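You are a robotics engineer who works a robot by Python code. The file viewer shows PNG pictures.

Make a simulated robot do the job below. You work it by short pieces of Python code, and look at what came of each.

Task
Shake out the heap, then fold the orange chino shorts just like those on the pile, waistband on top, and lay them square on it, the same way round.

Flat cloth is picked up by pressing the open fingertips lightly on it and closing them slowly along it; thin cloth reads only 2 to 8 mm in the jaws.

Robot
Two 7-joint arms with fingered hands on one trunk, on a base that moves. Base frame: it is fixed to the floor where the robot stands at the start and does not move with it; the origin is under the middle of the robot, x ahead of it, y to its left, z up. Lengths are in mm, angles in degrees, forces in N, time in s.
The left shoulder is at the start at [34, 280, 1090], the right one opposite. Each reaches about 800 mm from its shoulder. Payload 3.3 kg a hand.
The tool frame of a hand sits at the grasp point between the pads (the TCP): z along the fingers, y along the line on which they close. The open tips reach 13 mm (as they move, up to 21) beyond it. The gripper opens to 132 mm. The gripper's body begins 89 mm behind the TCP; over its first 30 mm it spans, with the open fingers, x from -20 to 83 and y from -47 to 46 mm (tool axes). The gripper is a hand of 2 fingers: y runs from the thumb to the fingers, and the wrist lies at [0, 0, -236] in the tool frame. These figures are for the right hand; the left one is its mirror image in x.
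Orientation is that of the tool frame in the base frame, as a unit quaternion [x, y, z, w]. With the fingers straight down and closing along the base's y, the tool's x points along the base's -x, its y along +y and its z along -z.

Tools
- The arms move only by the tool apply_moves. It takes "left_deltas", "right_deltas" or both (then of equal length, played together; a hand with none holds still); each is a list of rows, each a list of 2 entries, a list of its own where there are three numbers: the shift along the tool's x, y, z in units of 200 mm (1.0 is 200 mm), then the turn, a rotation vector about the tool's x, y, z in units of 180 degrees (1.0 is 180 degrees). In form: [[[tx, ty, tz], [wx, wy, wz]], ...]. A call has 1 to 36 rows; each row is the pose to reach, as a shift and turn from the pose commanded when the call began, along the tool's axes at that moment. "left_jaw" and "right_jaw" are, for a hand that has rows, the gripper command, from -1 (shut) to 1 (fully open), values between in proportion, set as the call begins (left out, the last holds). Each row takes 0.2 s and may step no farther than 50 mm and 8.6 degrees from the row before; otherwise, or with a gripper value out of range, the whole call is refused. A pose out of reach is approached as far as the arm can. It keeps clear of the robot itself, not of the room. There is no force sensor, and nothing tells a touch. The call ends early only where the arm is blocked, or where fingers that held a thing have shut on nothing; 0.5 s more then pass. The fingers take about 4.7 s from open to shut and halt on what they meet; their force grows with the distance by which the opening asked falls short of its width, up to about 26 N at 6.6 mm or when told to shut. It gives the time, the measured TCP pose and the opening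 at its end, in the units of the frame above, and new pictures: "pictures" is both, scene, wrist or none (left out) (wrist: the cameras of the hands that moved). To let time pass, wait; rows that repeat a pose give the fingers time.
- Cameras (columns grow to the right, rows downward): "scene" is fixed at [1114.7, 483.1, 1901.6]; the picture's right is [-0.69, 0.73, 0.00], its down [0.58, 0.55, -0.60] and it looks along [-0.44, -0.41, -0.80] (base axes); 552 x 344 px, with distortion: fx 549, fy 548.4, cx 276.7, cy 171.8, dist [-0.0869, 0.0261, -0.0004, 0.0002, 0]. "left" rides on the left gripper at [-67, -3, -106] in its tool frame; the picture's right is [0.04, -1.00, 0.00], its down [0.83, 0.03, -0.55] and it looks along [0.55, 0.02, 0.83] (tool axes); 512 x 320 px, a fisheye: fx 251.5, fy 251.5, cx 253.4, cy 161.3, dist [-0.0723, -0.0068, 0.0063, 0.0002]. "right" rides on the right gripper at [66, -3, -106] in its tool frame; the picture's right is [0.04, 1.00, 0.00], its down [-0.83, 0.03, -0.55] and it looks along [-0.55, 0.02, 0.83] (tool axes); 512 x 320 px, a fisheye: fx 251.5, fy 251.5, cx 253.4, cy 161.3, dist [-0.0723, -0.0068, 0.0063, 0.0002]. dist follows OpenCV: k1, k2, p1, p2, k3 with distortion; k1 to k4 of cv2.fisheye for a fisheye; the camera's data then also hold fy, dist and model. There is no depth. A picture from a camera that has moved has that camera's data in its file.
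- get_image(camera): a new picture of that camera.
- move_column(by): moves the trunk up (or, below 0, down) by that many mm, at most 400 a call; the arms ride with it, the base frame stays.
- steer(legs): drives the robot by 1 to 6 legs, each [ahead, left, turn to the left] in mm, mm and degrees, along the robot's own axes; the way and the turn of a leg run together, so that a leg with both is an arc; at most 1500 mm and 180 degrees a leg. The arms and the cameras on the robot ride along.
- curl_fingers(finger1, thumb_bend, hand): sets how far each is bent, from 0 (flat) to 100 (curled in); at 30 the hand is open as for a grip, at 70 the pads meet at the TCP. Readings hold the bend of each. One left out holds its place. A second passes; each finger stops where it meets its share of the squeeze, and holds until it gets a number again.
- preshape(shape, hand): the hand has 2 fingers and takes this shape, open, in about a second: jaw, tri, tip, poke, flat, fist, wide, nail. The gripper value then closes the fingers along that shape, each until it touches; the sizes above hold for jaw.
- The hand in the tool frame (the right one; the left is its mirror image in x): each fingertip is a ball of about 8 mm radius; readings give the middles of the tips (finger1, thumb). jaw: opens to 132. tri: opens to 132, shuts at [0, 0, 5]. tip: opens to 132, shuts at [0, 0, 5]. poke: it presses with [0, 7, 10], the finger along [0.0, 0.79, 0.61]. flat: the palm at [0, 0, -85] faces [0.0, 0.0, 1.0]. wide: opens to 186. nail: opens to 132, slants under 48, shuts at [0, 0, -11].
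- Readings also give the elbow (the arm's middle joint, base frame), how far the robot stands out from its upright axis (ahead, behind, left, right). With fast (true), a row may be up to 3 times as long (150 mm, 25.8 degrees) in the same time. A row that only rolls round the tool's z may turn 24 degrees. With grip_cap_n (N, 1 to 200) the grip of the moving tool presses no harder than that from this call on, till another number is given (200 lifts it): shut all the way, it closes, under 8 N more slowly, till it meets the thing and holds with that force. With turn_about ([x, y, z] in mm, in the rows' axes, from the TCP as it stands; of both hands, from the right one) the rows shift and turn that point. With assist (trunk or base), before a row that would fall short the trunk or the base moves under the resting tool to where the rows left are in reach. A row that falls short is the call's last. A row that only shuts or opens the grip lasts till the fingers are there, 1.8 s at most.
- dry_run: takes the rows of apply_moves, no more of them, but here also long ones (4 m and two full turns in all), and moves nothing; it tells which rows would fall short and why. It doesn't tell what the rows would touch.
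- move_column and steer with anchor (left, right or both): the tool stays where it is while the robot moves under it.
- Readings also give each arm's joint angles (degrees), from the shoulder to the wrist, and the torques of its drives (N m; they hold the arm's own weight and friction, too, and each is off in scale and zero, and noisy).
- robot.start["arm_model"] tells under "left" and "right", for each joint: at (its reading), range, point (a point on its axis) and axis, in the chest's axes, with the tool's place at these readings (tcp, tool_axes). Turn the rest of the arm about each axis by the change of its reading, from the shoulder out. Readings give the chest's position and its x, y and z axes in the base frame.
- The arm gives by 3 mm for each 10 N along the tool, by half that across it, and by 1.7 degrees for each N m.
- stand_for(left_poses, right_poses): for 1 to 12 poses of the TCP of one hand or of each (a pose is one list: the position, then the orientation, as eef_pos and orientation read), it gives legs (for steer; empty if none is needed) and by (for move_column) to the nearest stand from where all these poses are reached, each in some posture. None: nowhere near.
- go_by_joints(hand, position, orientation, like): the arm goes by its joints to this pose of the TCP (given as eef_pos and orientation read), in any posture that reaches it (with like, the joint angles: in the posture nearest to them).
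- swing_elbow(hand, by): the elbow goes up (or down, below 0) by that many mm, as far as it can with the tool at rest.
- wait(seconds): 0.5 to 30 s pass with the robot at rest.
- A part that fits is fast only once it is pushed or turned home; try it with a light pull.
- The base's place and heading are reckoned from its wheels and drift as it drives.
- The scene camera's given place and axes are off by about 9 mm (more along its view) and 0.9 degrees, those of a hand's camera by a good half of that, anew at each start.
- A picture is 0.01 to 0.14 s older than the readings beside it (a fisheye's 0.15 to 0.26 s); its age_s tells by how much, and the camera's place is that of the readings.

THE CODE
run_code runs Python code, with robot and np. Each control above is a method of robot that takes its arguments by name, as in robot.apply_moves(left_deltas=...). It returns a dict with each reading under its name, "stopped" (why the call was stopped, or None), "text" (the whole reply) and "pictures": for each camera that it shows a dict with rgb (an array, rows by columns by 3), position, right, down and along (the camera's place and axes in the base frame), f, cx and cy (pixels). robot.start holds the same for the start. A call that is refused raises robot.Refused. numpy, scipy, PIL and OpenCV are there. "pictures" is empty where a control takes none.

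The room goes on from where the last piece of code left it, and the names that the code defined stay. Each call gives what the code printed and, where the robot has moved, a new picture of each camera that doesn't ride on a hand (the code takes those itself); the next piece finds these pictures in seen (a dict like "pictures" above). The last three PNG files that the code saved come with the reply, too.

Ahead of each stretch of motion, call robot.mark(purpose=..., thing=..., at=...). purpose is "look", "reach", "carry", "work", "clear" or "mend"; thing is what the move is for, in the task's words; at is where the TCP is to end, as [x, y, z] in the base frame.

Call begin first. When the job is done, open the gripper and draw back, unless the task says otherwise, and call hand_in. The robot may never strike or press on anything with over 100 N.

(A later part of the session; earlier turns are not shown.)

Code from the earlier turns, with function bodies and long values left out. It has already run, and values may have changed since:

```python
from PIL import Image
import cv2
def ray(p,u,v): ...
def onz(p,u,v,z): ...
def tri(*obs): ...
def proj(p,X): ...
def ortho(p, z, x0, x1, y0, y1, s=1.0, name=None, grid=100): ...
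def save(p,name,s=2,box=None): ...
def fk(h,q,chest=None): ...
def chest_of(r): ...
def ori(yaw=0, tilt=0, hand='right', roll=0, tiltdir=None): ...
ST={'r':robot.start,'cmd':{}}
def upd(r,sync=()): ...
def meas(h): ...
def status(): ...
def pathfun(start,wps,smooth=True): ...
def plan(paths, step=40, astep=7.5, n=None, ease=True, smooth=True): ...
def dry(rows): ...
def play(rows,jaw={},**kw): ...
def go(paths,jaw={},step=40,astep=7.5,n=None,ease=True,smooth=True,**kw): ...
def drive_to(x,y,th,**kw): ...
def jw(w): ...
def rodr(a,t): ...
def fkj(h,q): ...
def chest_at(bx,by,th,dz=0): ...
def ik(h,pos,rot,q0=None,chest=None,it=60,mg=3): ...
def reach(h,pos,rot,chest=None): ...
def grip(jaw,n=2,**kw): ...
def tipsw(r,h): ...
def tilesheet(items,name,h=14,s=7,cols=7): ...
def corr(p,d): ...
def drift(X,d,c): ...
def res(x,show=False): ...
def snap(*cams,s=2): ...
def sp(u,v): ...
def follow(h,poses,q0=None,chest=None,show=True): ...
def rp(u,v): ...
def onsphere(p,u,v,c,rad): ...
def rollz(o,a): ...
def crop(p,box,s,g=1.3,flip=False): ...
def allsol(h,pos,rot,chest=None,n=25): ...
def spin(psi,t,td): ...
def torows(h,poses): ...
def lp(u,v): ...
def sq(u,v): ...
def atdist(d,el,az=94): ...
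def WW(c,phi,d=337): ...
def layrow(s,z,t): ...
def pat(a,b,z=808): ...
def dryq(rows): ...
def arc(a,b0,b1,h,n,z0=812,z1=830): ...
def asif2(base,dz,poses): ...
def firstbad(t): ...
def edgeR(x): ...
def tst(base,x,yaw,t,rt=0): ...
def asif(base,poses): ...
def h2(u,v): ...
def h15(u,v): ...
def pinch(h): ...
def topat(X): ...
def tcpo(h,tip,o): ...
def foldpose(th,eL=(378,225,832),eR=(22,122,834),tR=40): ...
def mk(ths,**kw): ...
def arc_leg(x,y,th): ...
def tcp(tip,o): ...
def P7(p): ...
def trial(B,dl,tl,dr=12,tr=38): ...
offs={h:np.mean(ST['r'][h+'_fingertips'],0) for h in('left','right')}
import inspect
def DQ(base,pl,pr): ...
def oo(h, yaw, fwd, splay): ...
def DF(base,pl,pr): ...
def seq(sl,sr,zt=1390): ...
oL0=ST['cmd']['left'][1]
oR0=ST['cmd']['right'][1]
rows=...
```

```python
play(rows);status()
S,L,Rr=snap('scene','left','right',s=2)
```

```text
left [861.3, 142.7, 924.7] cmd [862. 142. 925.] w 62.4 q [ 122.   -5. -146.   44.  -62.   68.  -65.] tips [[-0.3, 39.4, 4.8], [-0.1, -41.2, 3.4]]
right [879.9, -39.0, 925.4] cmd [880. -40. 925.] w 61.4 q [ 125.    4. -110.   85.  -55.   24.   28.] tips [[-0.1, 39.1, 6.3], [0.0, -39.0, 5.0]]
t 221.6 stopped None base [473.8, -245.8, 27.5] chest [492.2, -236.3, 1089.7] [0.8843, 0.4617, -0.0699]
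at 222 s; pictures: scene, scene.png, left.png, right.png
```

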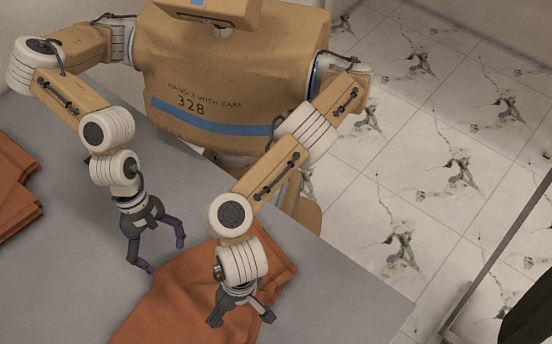

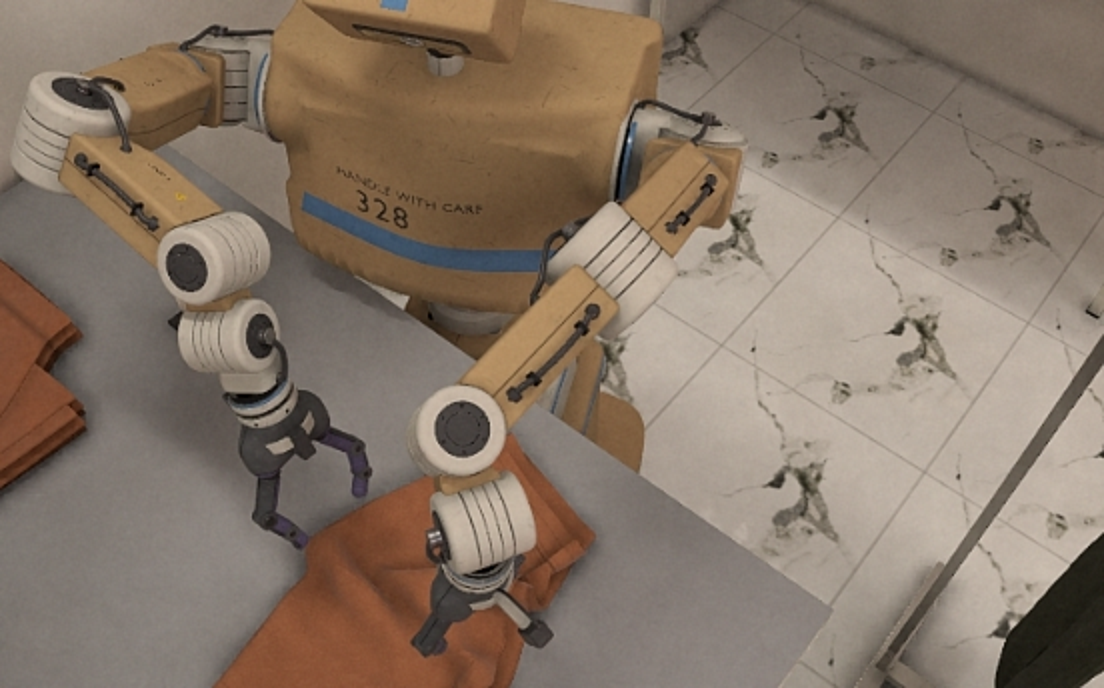

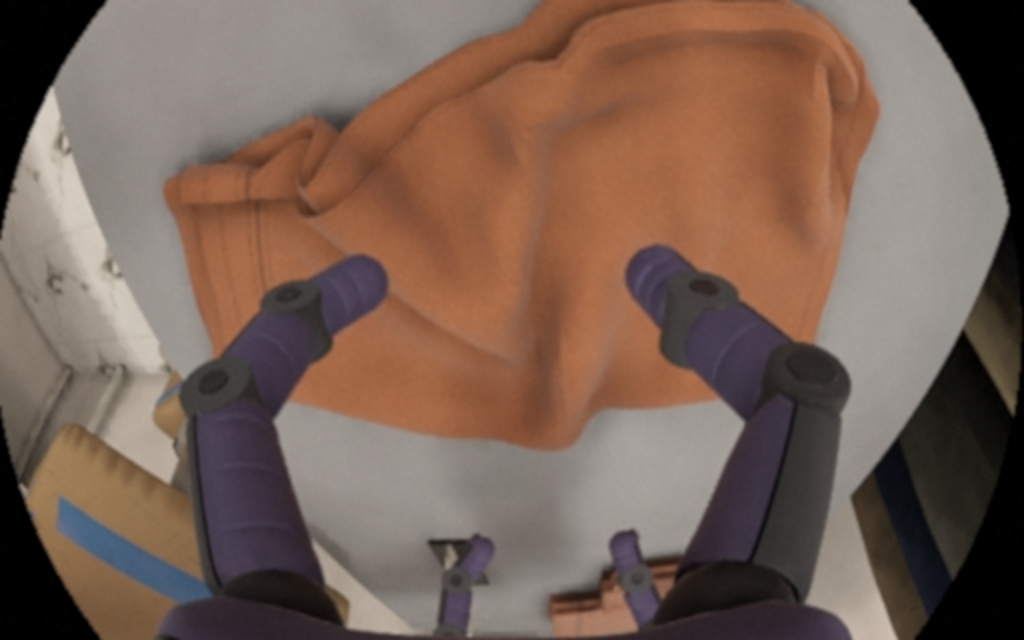

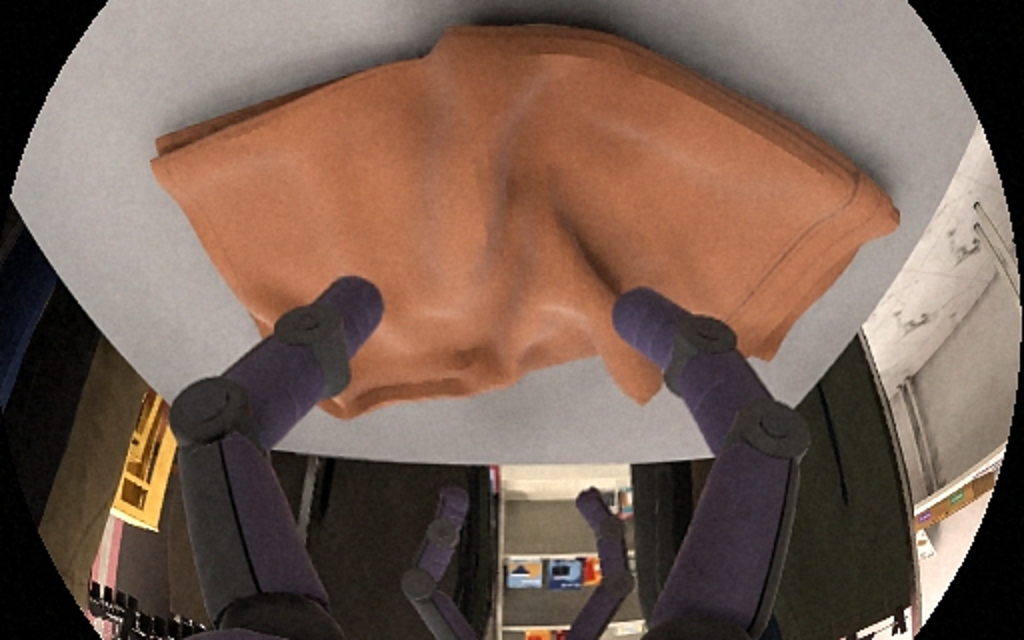

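```python
print(robot.start['stands out'])
ortho(L,806,560,1150,-150,330,s=1.6,name='o1.png');ortho(S,806,560,1150,-150,330,s=1.6,name='o2.png')
save(S,'s.png',5,box=(230,130,380,330))
```

```text
[460.0, 280.0, 340.0, 420.0]
at 222 s; pictures: o1.png, o2.png, s.png
```

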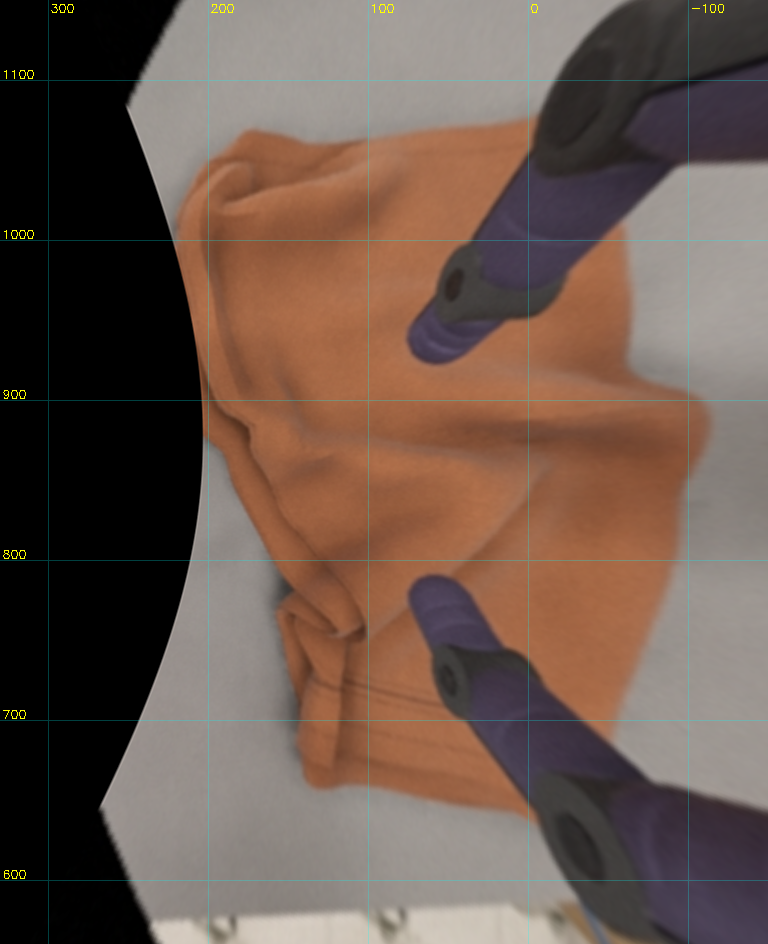

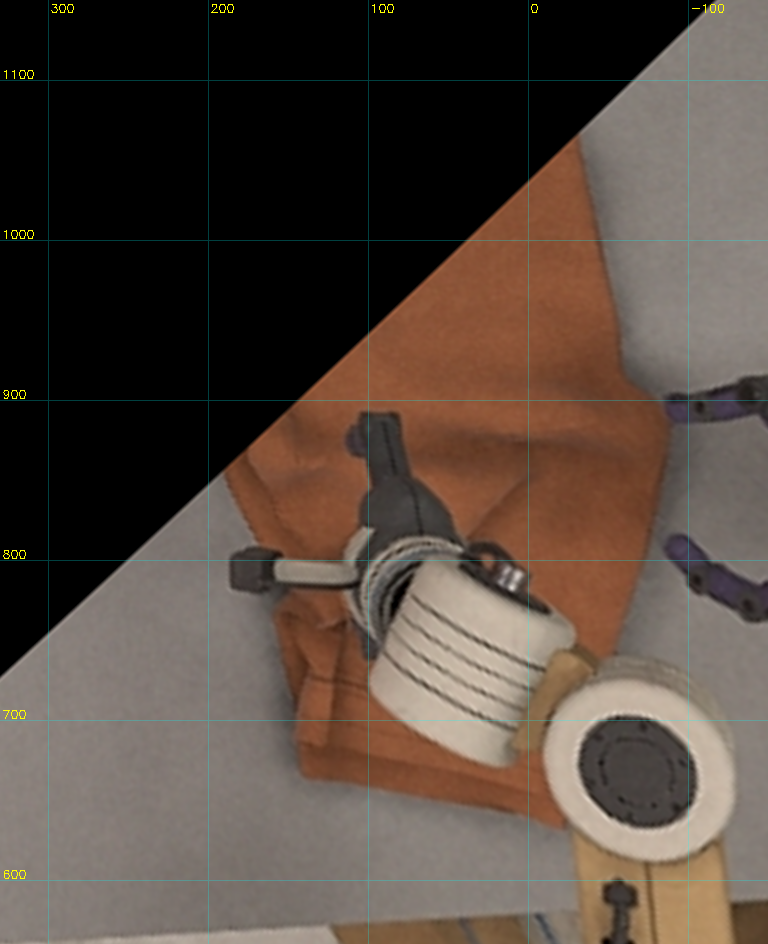

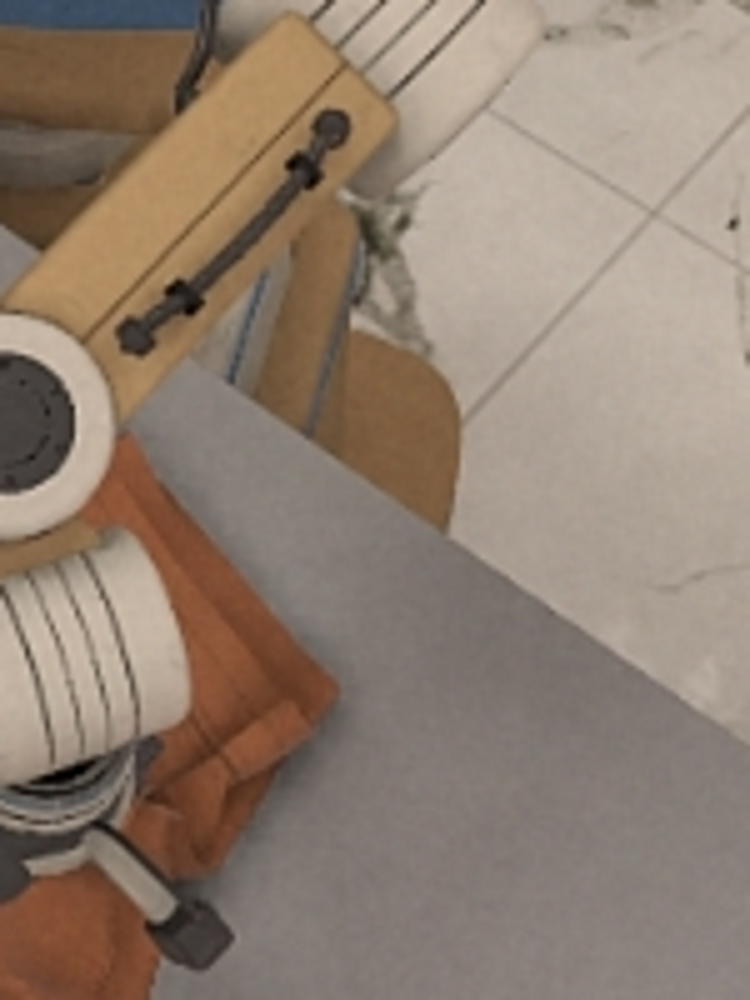

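```python
def legs_through(pts):
    b=list(ST['r']['robot x, y, heading']);out=[]
    for x,y,th in pts:
        a=np.radians(b[2]);d=np.array([x-b[0],y-b[1]]);al=[d[0]*np.cos(a)+d[1]*np.sin(a),-d[0]*np.sin(a)+d[1]*np.cos(a)];t=th-b[2];w=np.radians(t)
        if abs(w)>1e-4:
            V=np.array([[np.sin(w),-(1-np.cos(w))],[1-np.cos(w),np.sin(w)]])/w;al=np.linalg.solve(V,al)
        out.append([float(al[0]),float(al[1]),float(t)]);b=[x,y,th]
    return out
lg=legs_through([(340,-215,20),(255,-70,12)]);print(lg)
robot.mark(purpose='reach',thing='orange chino shorts',at=[720,60,925])
r=robot.steer(legs=lg);upd(r,('left','right'));status();print(r['stands out'],r['left_elbow'],r['right_elbow'])
S,L,Rr=snap('scene','left','right',s=2)
```

```text
[[-110.14269707435378, 82.13773009343822, -7.5], [-41.77375266022967, 162.94445081858646, -8.0]]
left [730.4, 204.0, 924.5] cmd [730.4 204.  924.5] w 62.4 q [ 122.   -5. -146.   44.  -62.   68.  -65.] tips [[-0.3, 39.4, 4.8], [-0.1, -41.2, 3.4]]
right [699.4, 23.6, 925.8] cmd [699.4  23.6 925.8] w 61.6 q [ 125.    4. -110.   85.  -55.   24.   28.] tips [[-0.1, 39.1, 6.3], [0.0, -39.0, 5.0]]
t 224.4 stopped None base [254.3, -67.4, 12.0] chest [273.4, -63.2, 1089.7] [0.9753, 0.2094, -0.0698]
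[590.0, 300.0, 340.0, 340.0] [497.0, 227.0, 1206.0] [595.0, -276.0, 1233.0]
at 224 s; pictures: scene, scene.png, left.png, right.png
```

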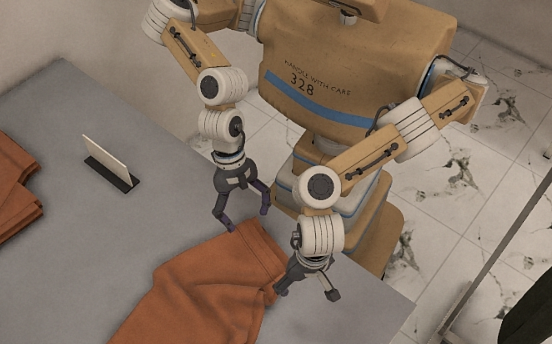

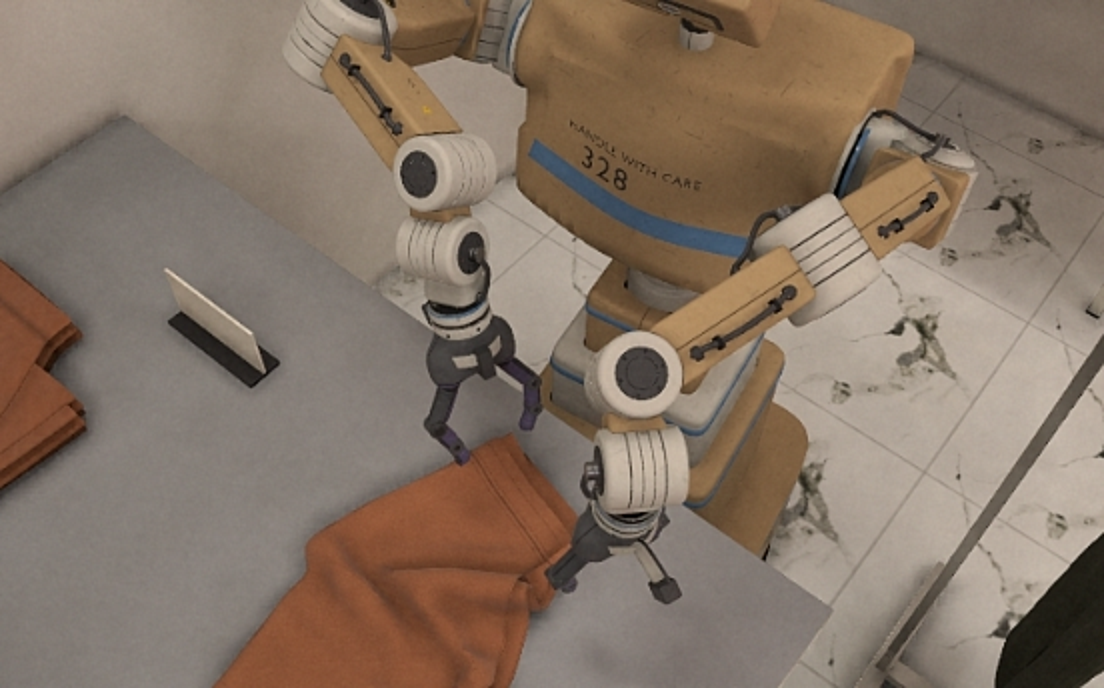

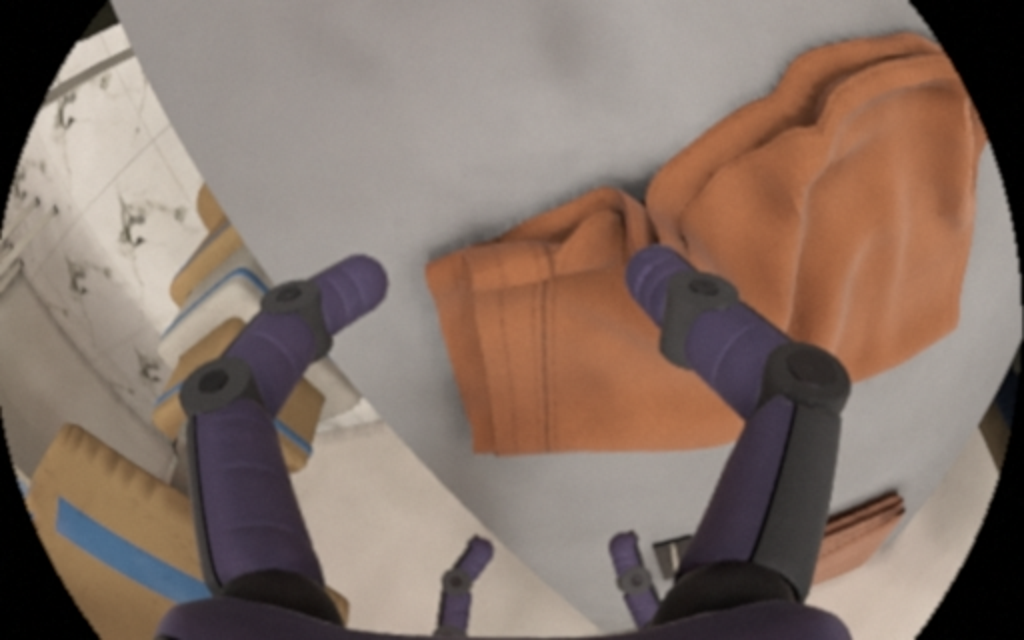

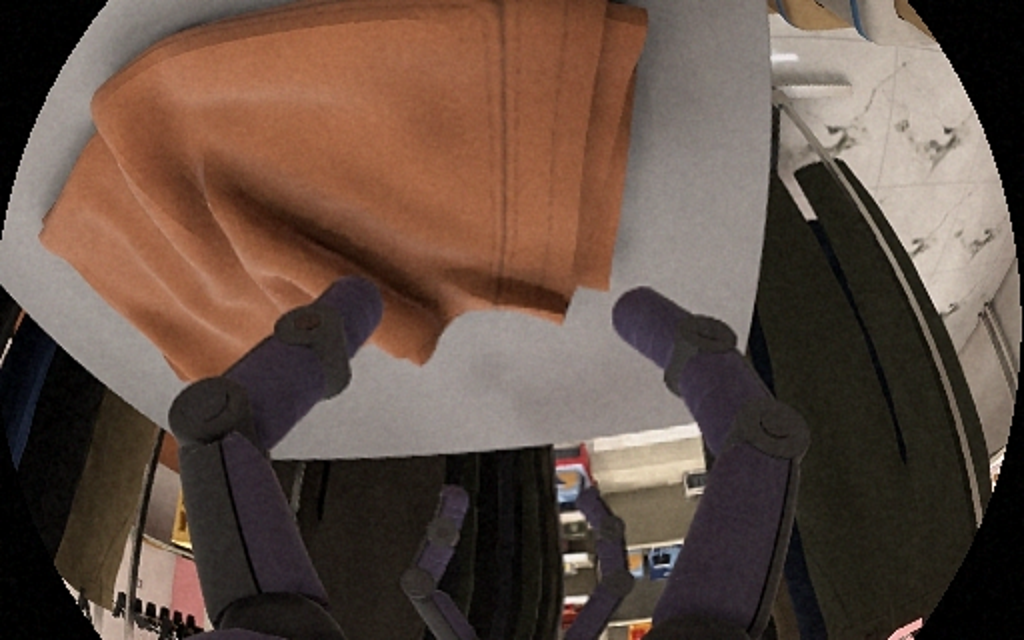

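```python
save(L,'l.png',7,box=(200,80,345,240));save(Rr,'r.png',6,box=(200,0,345,180));save(S,'s.png',9,box=(205,205,305,315))
```

```text
at 224 s; pictures: l.png, r.png, s.png
```

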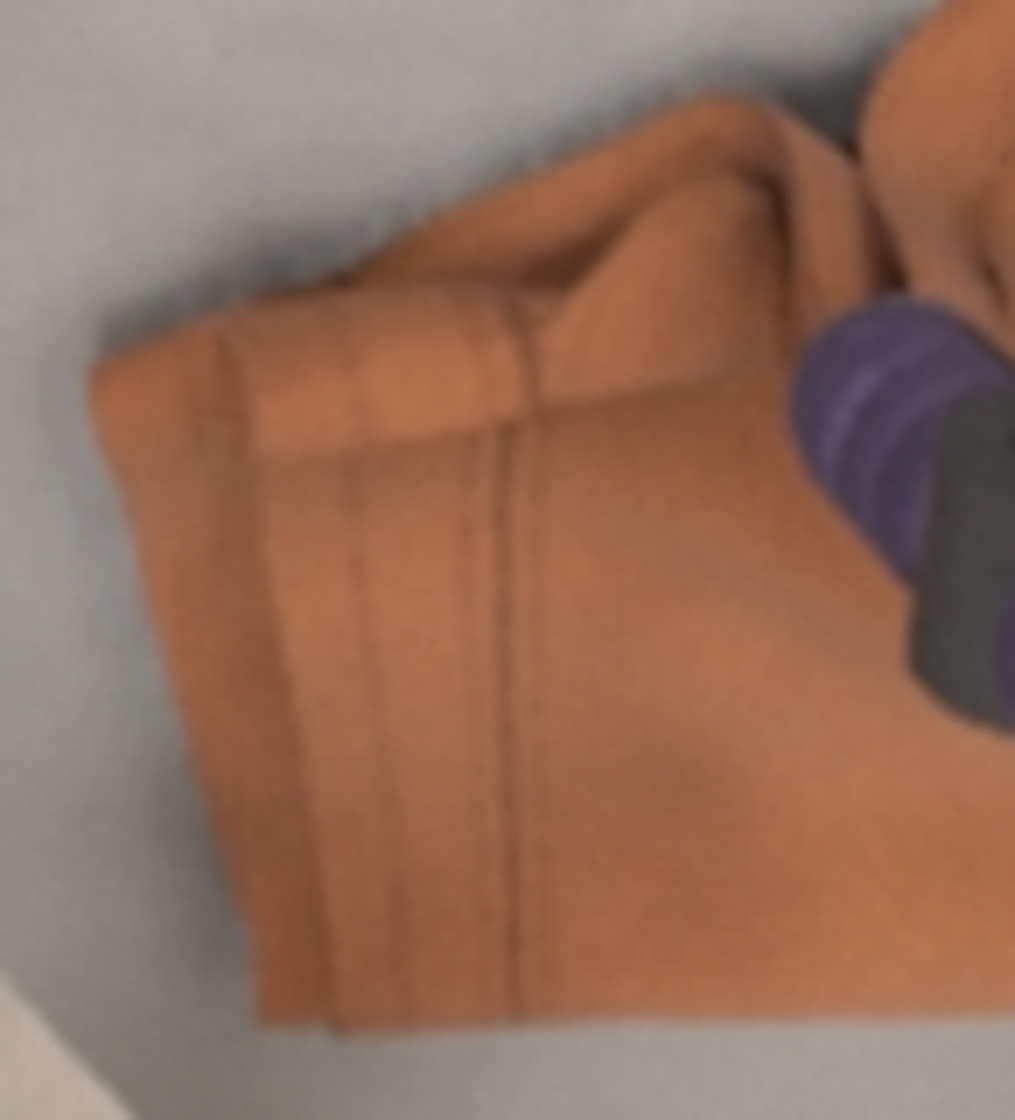

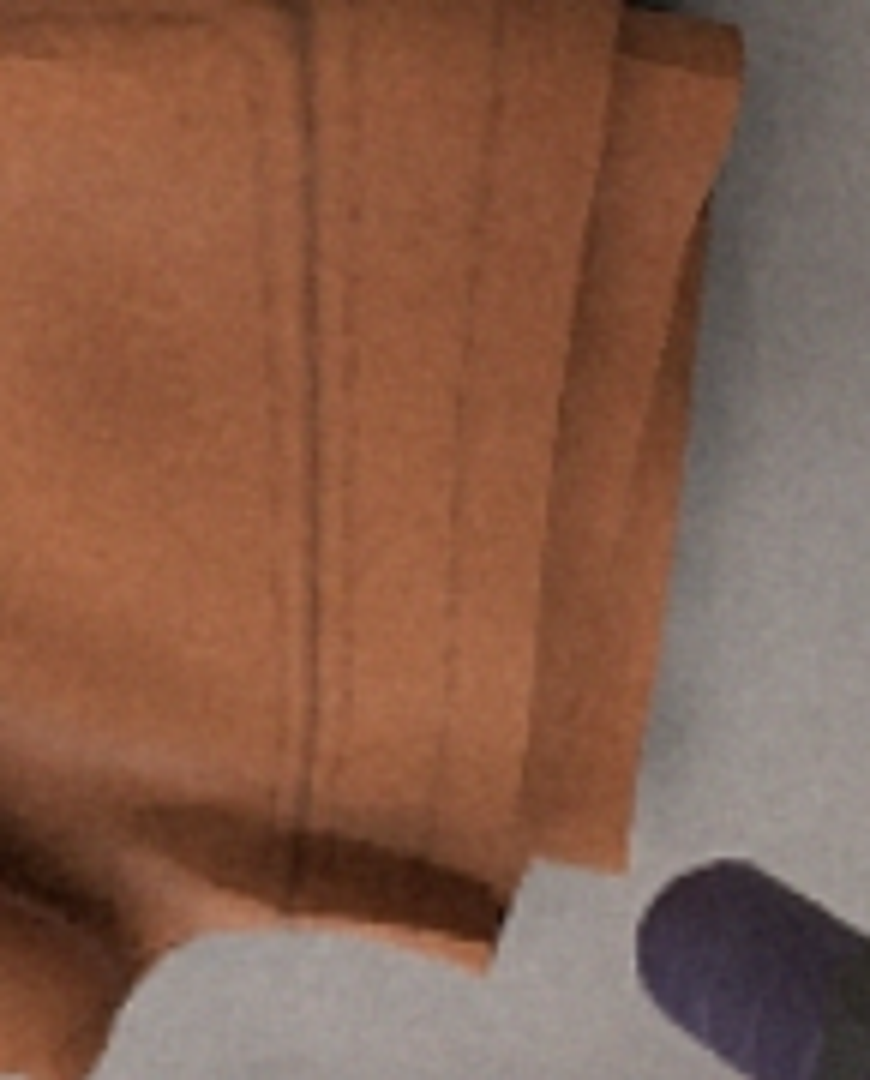

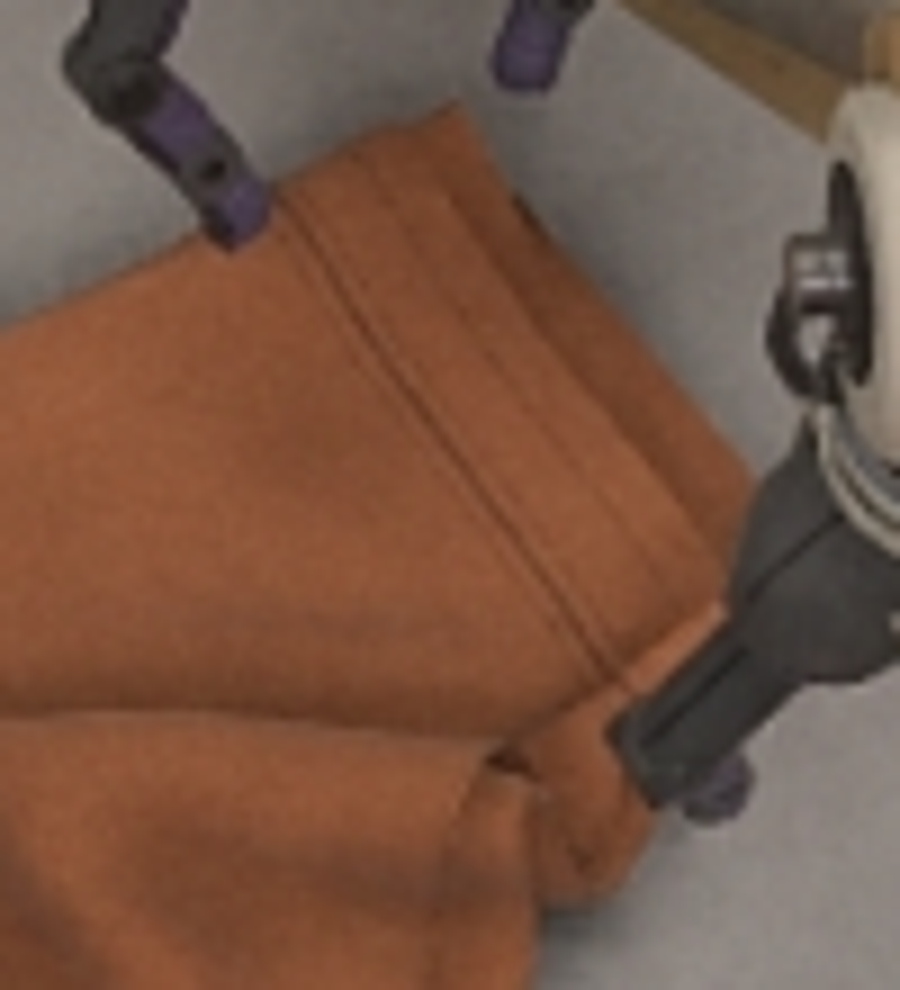

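```python
l=lambda u,v:(L,200+u/7-.5,80+v/7-.5); rr_=lambda u,v:(Rr,200+u/6-.5,v/6-.5); s_=lambda u,v:(S,205+u/9-.5,205+v/9-.5)
print('inner fold corner',tri(l(260,1028),rr_(742,40),s_(455,100)))
print('top layer fold end',tri(l(335,1036),s_(395,125)))
print('lower outer corner',tri(l(88,378),rr_(628,872)))
print('upper curl tip',tri(l(260,460),rr_(492,960),s_(722,602)))
print('upper curl seam',tri(l(532,410),rr_(292,905),s_(618,688)))
for nm,pts,z in [('layer1 edge',[rr_(620,5),rr_(590,200),rr_(555,420),rr_(535,650),rr_(520,820)],808),('lowest edge',[rr_(742,70),rr_(712,200),rr_(690,430),rr_(660,680),rr_(628,872)],801),('seam',[rr_(302,10),rr_(312,300),rr_(310,600),rr_(302,820)],808)]:
    print(nm,[onz(*p,z)[:2].round().tolist() for p in pts])
for nm,pts,z in [('layer1 edge',[l(335,1036),l(300,760),l(270,560),l(260,470)],808),('lowest edge',[l(260,1028),l(220,830),l(160,600),l(110,450),l(88,378)],801)]:
    print('L',nm,[onz(*p,z)[:2].round().tolist() for p in pts])
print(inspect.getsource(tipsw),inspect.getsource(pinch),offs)
```

```text
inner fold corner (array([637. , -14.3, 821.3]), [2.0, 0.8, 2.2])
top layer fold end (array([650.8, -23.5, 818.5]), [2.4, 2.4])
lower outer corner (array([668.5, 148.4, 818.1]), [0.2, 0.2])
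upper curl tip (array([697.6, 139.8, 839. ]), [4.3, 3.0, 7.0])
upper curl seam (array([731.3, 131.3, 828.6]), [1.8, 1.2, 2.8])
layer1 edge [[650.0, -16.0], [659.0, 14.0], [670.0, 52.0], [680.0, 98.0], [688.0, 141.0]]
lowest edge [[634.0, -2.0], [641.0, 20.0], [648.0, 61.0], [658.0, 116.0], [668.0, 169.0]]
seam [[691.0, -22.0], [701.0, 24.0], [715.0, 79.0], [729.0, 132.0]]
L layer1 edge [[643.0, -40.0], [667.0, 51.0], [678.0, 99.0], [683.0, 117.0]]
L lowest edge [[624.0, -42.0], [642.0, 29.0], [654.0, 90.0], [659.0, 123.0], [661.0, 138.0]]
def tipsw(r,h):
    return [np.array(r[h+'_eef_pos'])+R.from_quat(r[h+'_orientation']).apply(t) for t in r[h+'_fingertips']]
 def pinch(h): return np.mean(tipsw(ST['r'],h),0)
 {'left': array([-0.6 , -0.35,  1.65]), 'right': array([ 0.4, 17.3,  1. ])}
at 224 s; pictures: none, as the robot has not moved
```

```python
YAW=-13.
Ud=np.array([np.cos(np.radians(YAW)),np.sin(np.radians(YAW)),0]);Nd=np.array([-Ud[1],Ud[0],0])
def openmid(h): return np.mean(np.array(ST['r'][h+'_fingertips']),0)
def tm(h,tip,o): return (np.array(tip,float)-o.apply(openmid(h)),o)
oLg=oo('left',YAW,3.0,22);oRg=oo('right',YAW,3.0,13)
for h,o in(('left',oLg),('right',oRg)):
    print(h,[ (o.apply(np.array(t)-openmid(h))).round(1) for t in ST['r'][h+'_fingertips']])
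PL=np.array([688,118,807.]);PR=np.array([661,-5,807.])
rows=plan({'left':[tm('left',PL+[0,0,55]-10*Nd,oLg)],'right':[tm('right',PR+[0,0,55],oRg)]},step=35)
print(len(rows['left']),dryq(rows))
full={h:rows[h]+[tm(h,P+[0,0,dz],o) for dz in(30,0)] for h,P,o in(('left',PL,oLg),('right',PR,oRg))}
print(dryq(full))
```

```text
left [array([-39.2,   8.9,  -2.8]), array([39.2, -8.9,  2.8])]
right [array([-37.9,   9. ,  -2.7]), array([37.9, -9. ,  2.7])]
5 every row is in reach
every row is in reach
at 224 s; pictures: scene
```

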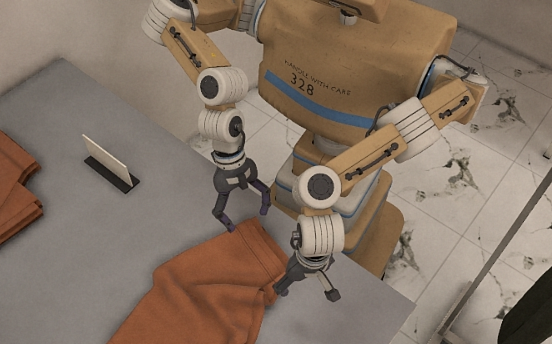

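```python
robot.mark(purpose='reach',thing='orange chino shorts waistband',at=[675,57,810])
play(rows);status();print(ST['r']['left_elbow'],ST['r']['stands out'])
S,L,Rr=snap('scene','left','right',s=0)
def marks(p,pts,name,s=3,box=None,cols=None):
    im=Image.fromarray(p['rgb'])
    box=box or (0,0,im.width,im.height);im=im.crop(box);im=np.ascontiguousarray(np.array(im.resize((int(im.width*s),int(im.height*s)),Image.BICUBIC)))
    uv=proj(p,np.array(pts,float))
    for i,(u,v) in enumerate(uv):
        c=(cols[i] if cols else (0,255,0));cv2.circle(im,(int((u+.5-box[0])*s),int((v+.5-box[1])*s)),4,c,-1)
    Image.fromarray(im).save(name)
pts=[PL-40*Ud+[0,0,-6],PL+40*Ud+[0,0,4],PR-39*Ud+[0,0,-6],PR+39*Ud+[0,0,4]]
marks(L,pts,'l.png',3,(90,30,420,320));marks(Rr,pts,'r.png',3,(90,0,420,300));marks(S,pts,'s.png',6,(180,170,340,330))
```

```text
left [684.5, 109.2, 865.8] cmd [685.  109.8 865.8] w 62.4 q [ 112.   13. -109.   72.  -64.   37.  -49.] tips [[-0.3, 39.4, 4.8], [-0.1, -41.2, 3.4]]
right [660.8, -7.1, 866.9] cmd [660.5  -6.2 867.5] w 61.6 q [ 122.    3. -111.   97.  -57.   16.   32.] tips [[-0.1, 39.1, 6.3], [0.0, -39.0, 5.0]]
t 225.8 stopped None base [254.4, -67.5, 12.0] chest [273.6, -63.5, 1089.7] [0.9754, 0.2093, -0.0698]
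[494.0, 310.0, 1169.0] [530.0, 300.0, 390.0, 340.0]
at 226 s; pictures: scene, l.png, r.png, s.png
```

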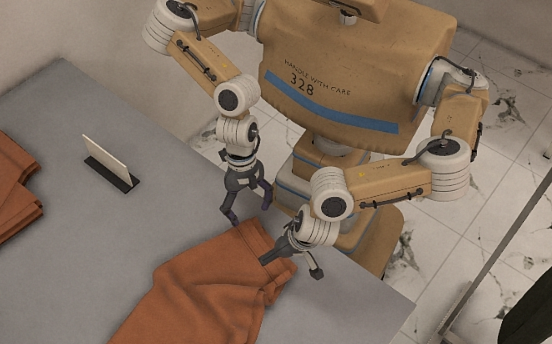

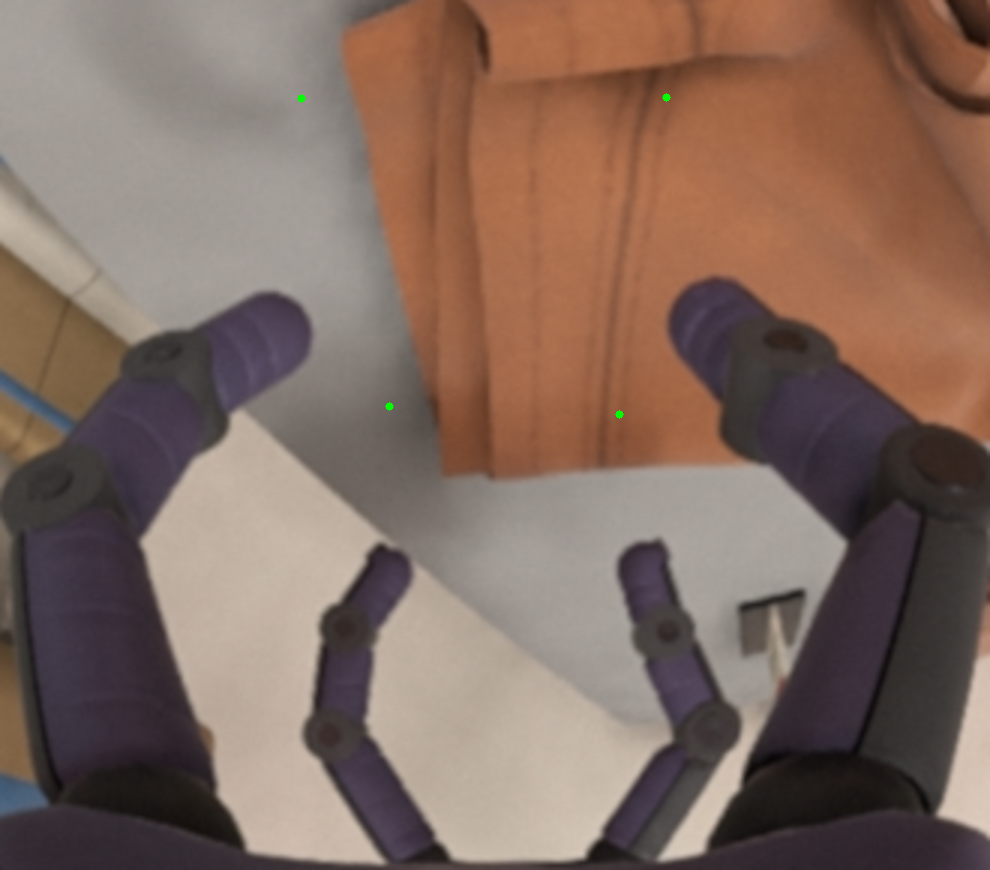

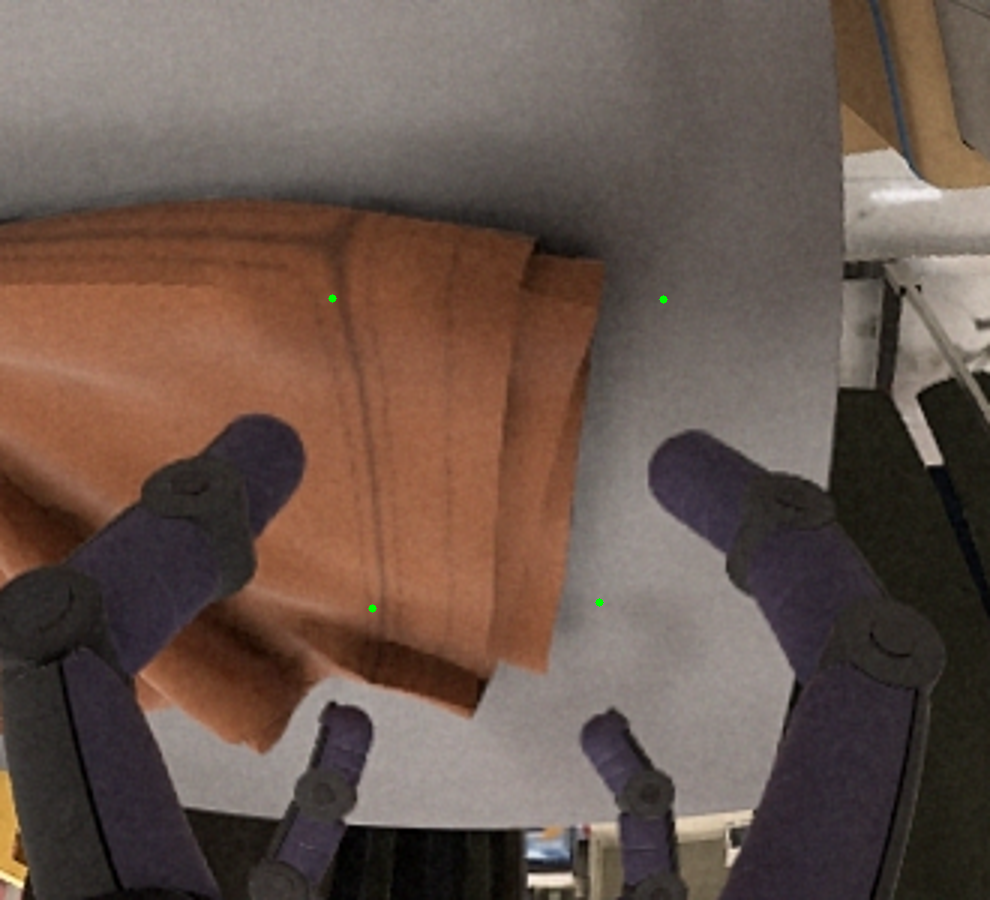

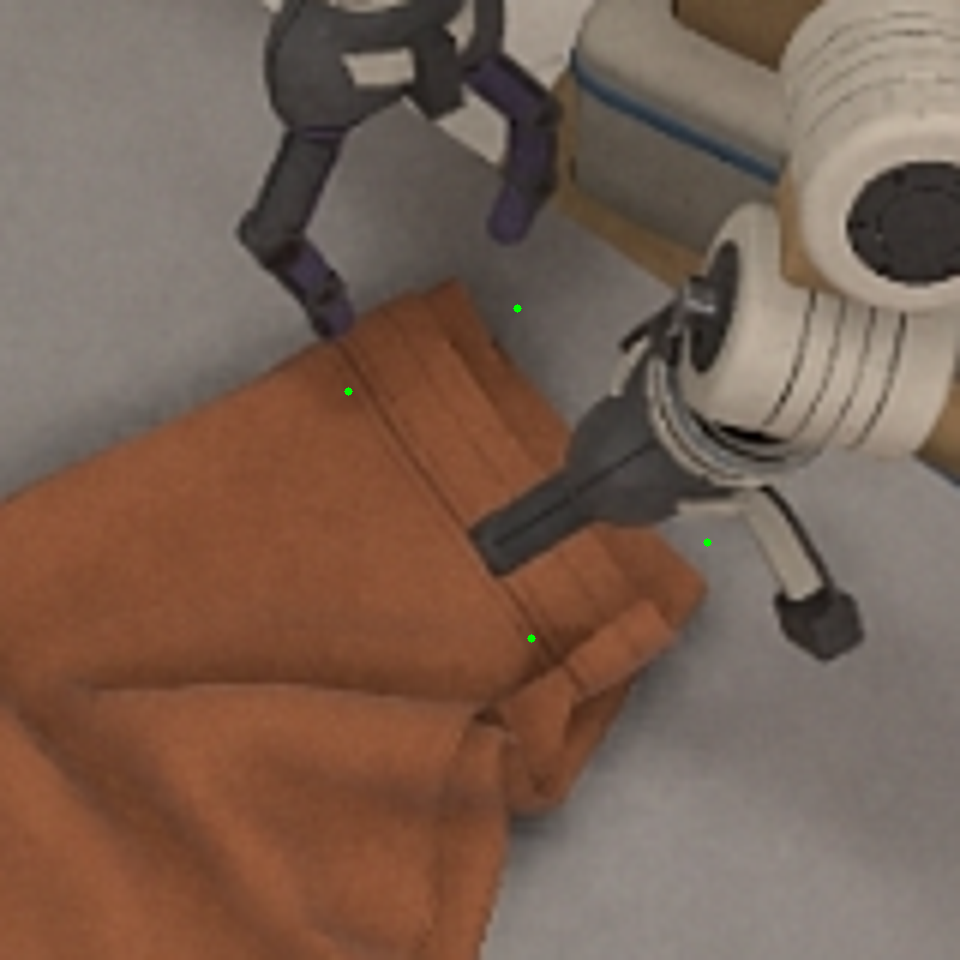

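```python
rows={'left':[tm('left',PL+[0,0,z]+n*Nd,oLg) for z,n in((36,-10),(19,-7),(9,-1),(3,1),(0,1))],
      'right':[tm('right',PR+[0,0,z],oRg) for z in(36,19,9,3,0)]}
play(rows);status()
for h in('left','right'): print(h,np.round(tipsw(ST['r'],h),1).tolist())
S,L,Rr=snap('scene','left','right',s=2)
```

```text
left [685.9, 118.8, 815.7] cmd [687.5 120.5 810.8] w 62.2 q [ 105.   13. -112.   70.  -60.   34.  -52.] tips [[0.5, 38.3, 4.5], [-0.1, -41.2, 3.4]]
right [660.1, -5.8, 816.4] cmd [660.5  -6.2 812.5] w 61.6 q [ 115.    2. -114.   96.  -54.   10.   31.] tips [[0.8, 38.3, 5.6], [-0.3, -39.8, 4.6]]
t 227.2 stopped None base [254.4, -67.5, 12.0] chest [271.7, -64.2, 1090.1] [0.9755, 0.2093, -0.0678]
left [[648.3, 125.3, 810.1], [725.9, 108.3, 814.3]]
right [[623.2, 3.3, 809.2], [699.3, -13.5, 813.7]]
at 227 s; pictures: scene, scene.png, left.png, right.png
```

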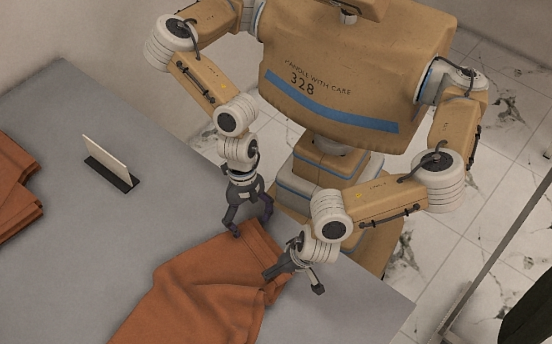

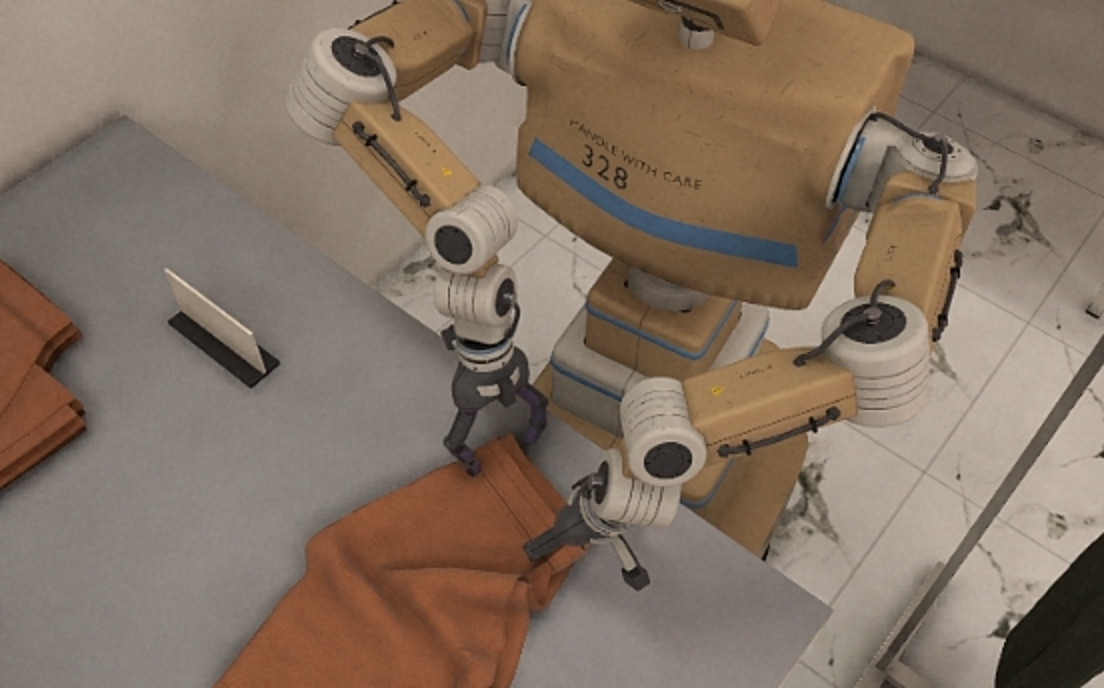

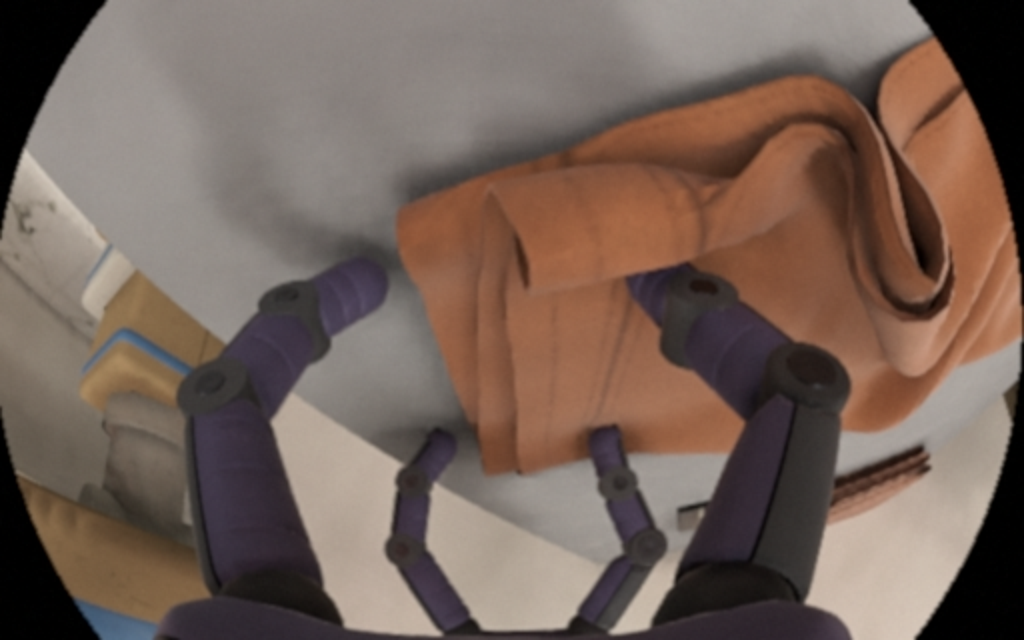

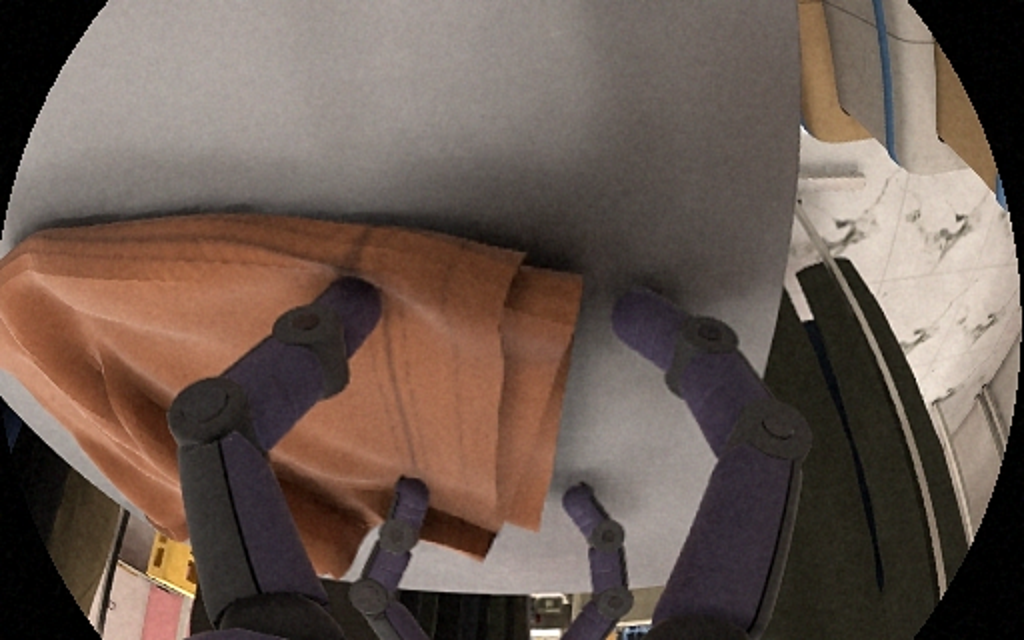

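```python
OM={h:openmid(h) for h in('left','right')}
OM['left']=np.array([-.2,-.9,4.1]);OM['right']=np.array([-.05,.05,5.65])
def tm(h,tip,o): return (np.array(tip,float)-o.apply(OM[h]),o)
oLg=oo('left',YAW,0.3,22);oRg=oo('right',YAW,1.0,13)
PL=np.array([688,119,808.]);PR=np.array([661,-5,808.])
play({'left':[tm('left',PL,oLg)],'right':[tm('right',PR,oRg)]});status()
for h in('left','right'): print(h,np.round(tipsw(ST['r'],h),1).tolist())
```

```text
left [687.5, 119.0, 816.0] cmd [687.4 120.5 811.9] w 61.4 q [ 106.   10. -113.   65.  -61.   38.  -53.] tips [[0.2, 39.0, 5.9], [-0.1, -39.3, 5.1]]
right [661.3, -6.4, 816.4] cmd [660.7  -6.3 813.5] w 61.6 q [ 114.    3. -114.   96.  -54.   11.   30.] tips [[0.2, 39.2, 6.1], [0.0, -39.4, 5.4]]
t 228.1 stopped None base [254.4, -67.5, 12.0] chest [272.1, -64.1, 1089.8] [0.9755, 0.2093, -0.0684]
left [[649.0, 125.6, 810.3], [725.4, 108.2, 811.5]]
right [[623.5, 3.6, 809.7], [700.1, -14.1, 811.9]]
at 228 s; pictures: scene
```

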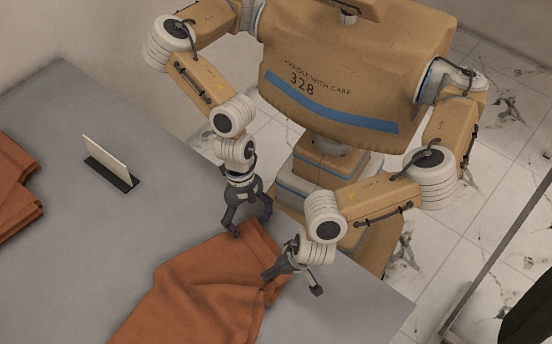

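```python
robot.mark(purpose='work',thing='orange chino shorts waistband',at=[675,57,815])
dz=[0,0,0,0.3,0.6,1,1.4,1.8,2,2,2,2]
r=play({'left':[tm('left',PL+[0,0,d],oLg) for d in dz],'right':[tm('right',PR+[0,0,d*.7],oRg) for d in dz]},jaw={'left':-1,'right':-1});status()
for h in('left','right'): print(h,np.round(tipsw(ST['r'],h),1).tolist())
S,L,Rr=snap('scene','left','right',s=2)
```

```text
left [687.5, 119.4, 815.5] cmd [687.4 120.5 813.9] w 13.0 q [ 106.   11. -113.   66.  -61.   37.  -53.] tips [[-0.5, -8.3, 1.1], [0.0, -25.7, 3.1]]
right [661.9, -5.8, 815.7] cmd [660.7  -6.3 814.9] w 13.4 q [ 114.    3. -114.   96.  -54.   11.   30.] tips [[0.7, -7.7, 0.5], [-0.1, -25.5, 2.9]]
t 234.2 stopped None base [254.4, -67.5, 12.0] chest [273.2, -63.8, 1089.8] [0.9754, 0.2093, -0.0693]
left [[695.6, 117.6, 814.4], [712.3, 112.4, 812.9]]
right [[669.3, -8.1, 815.2], [687.0, -10.8, 813.5]]
at 234 s; pictures: scene, scene.png, left.png, right.png
```

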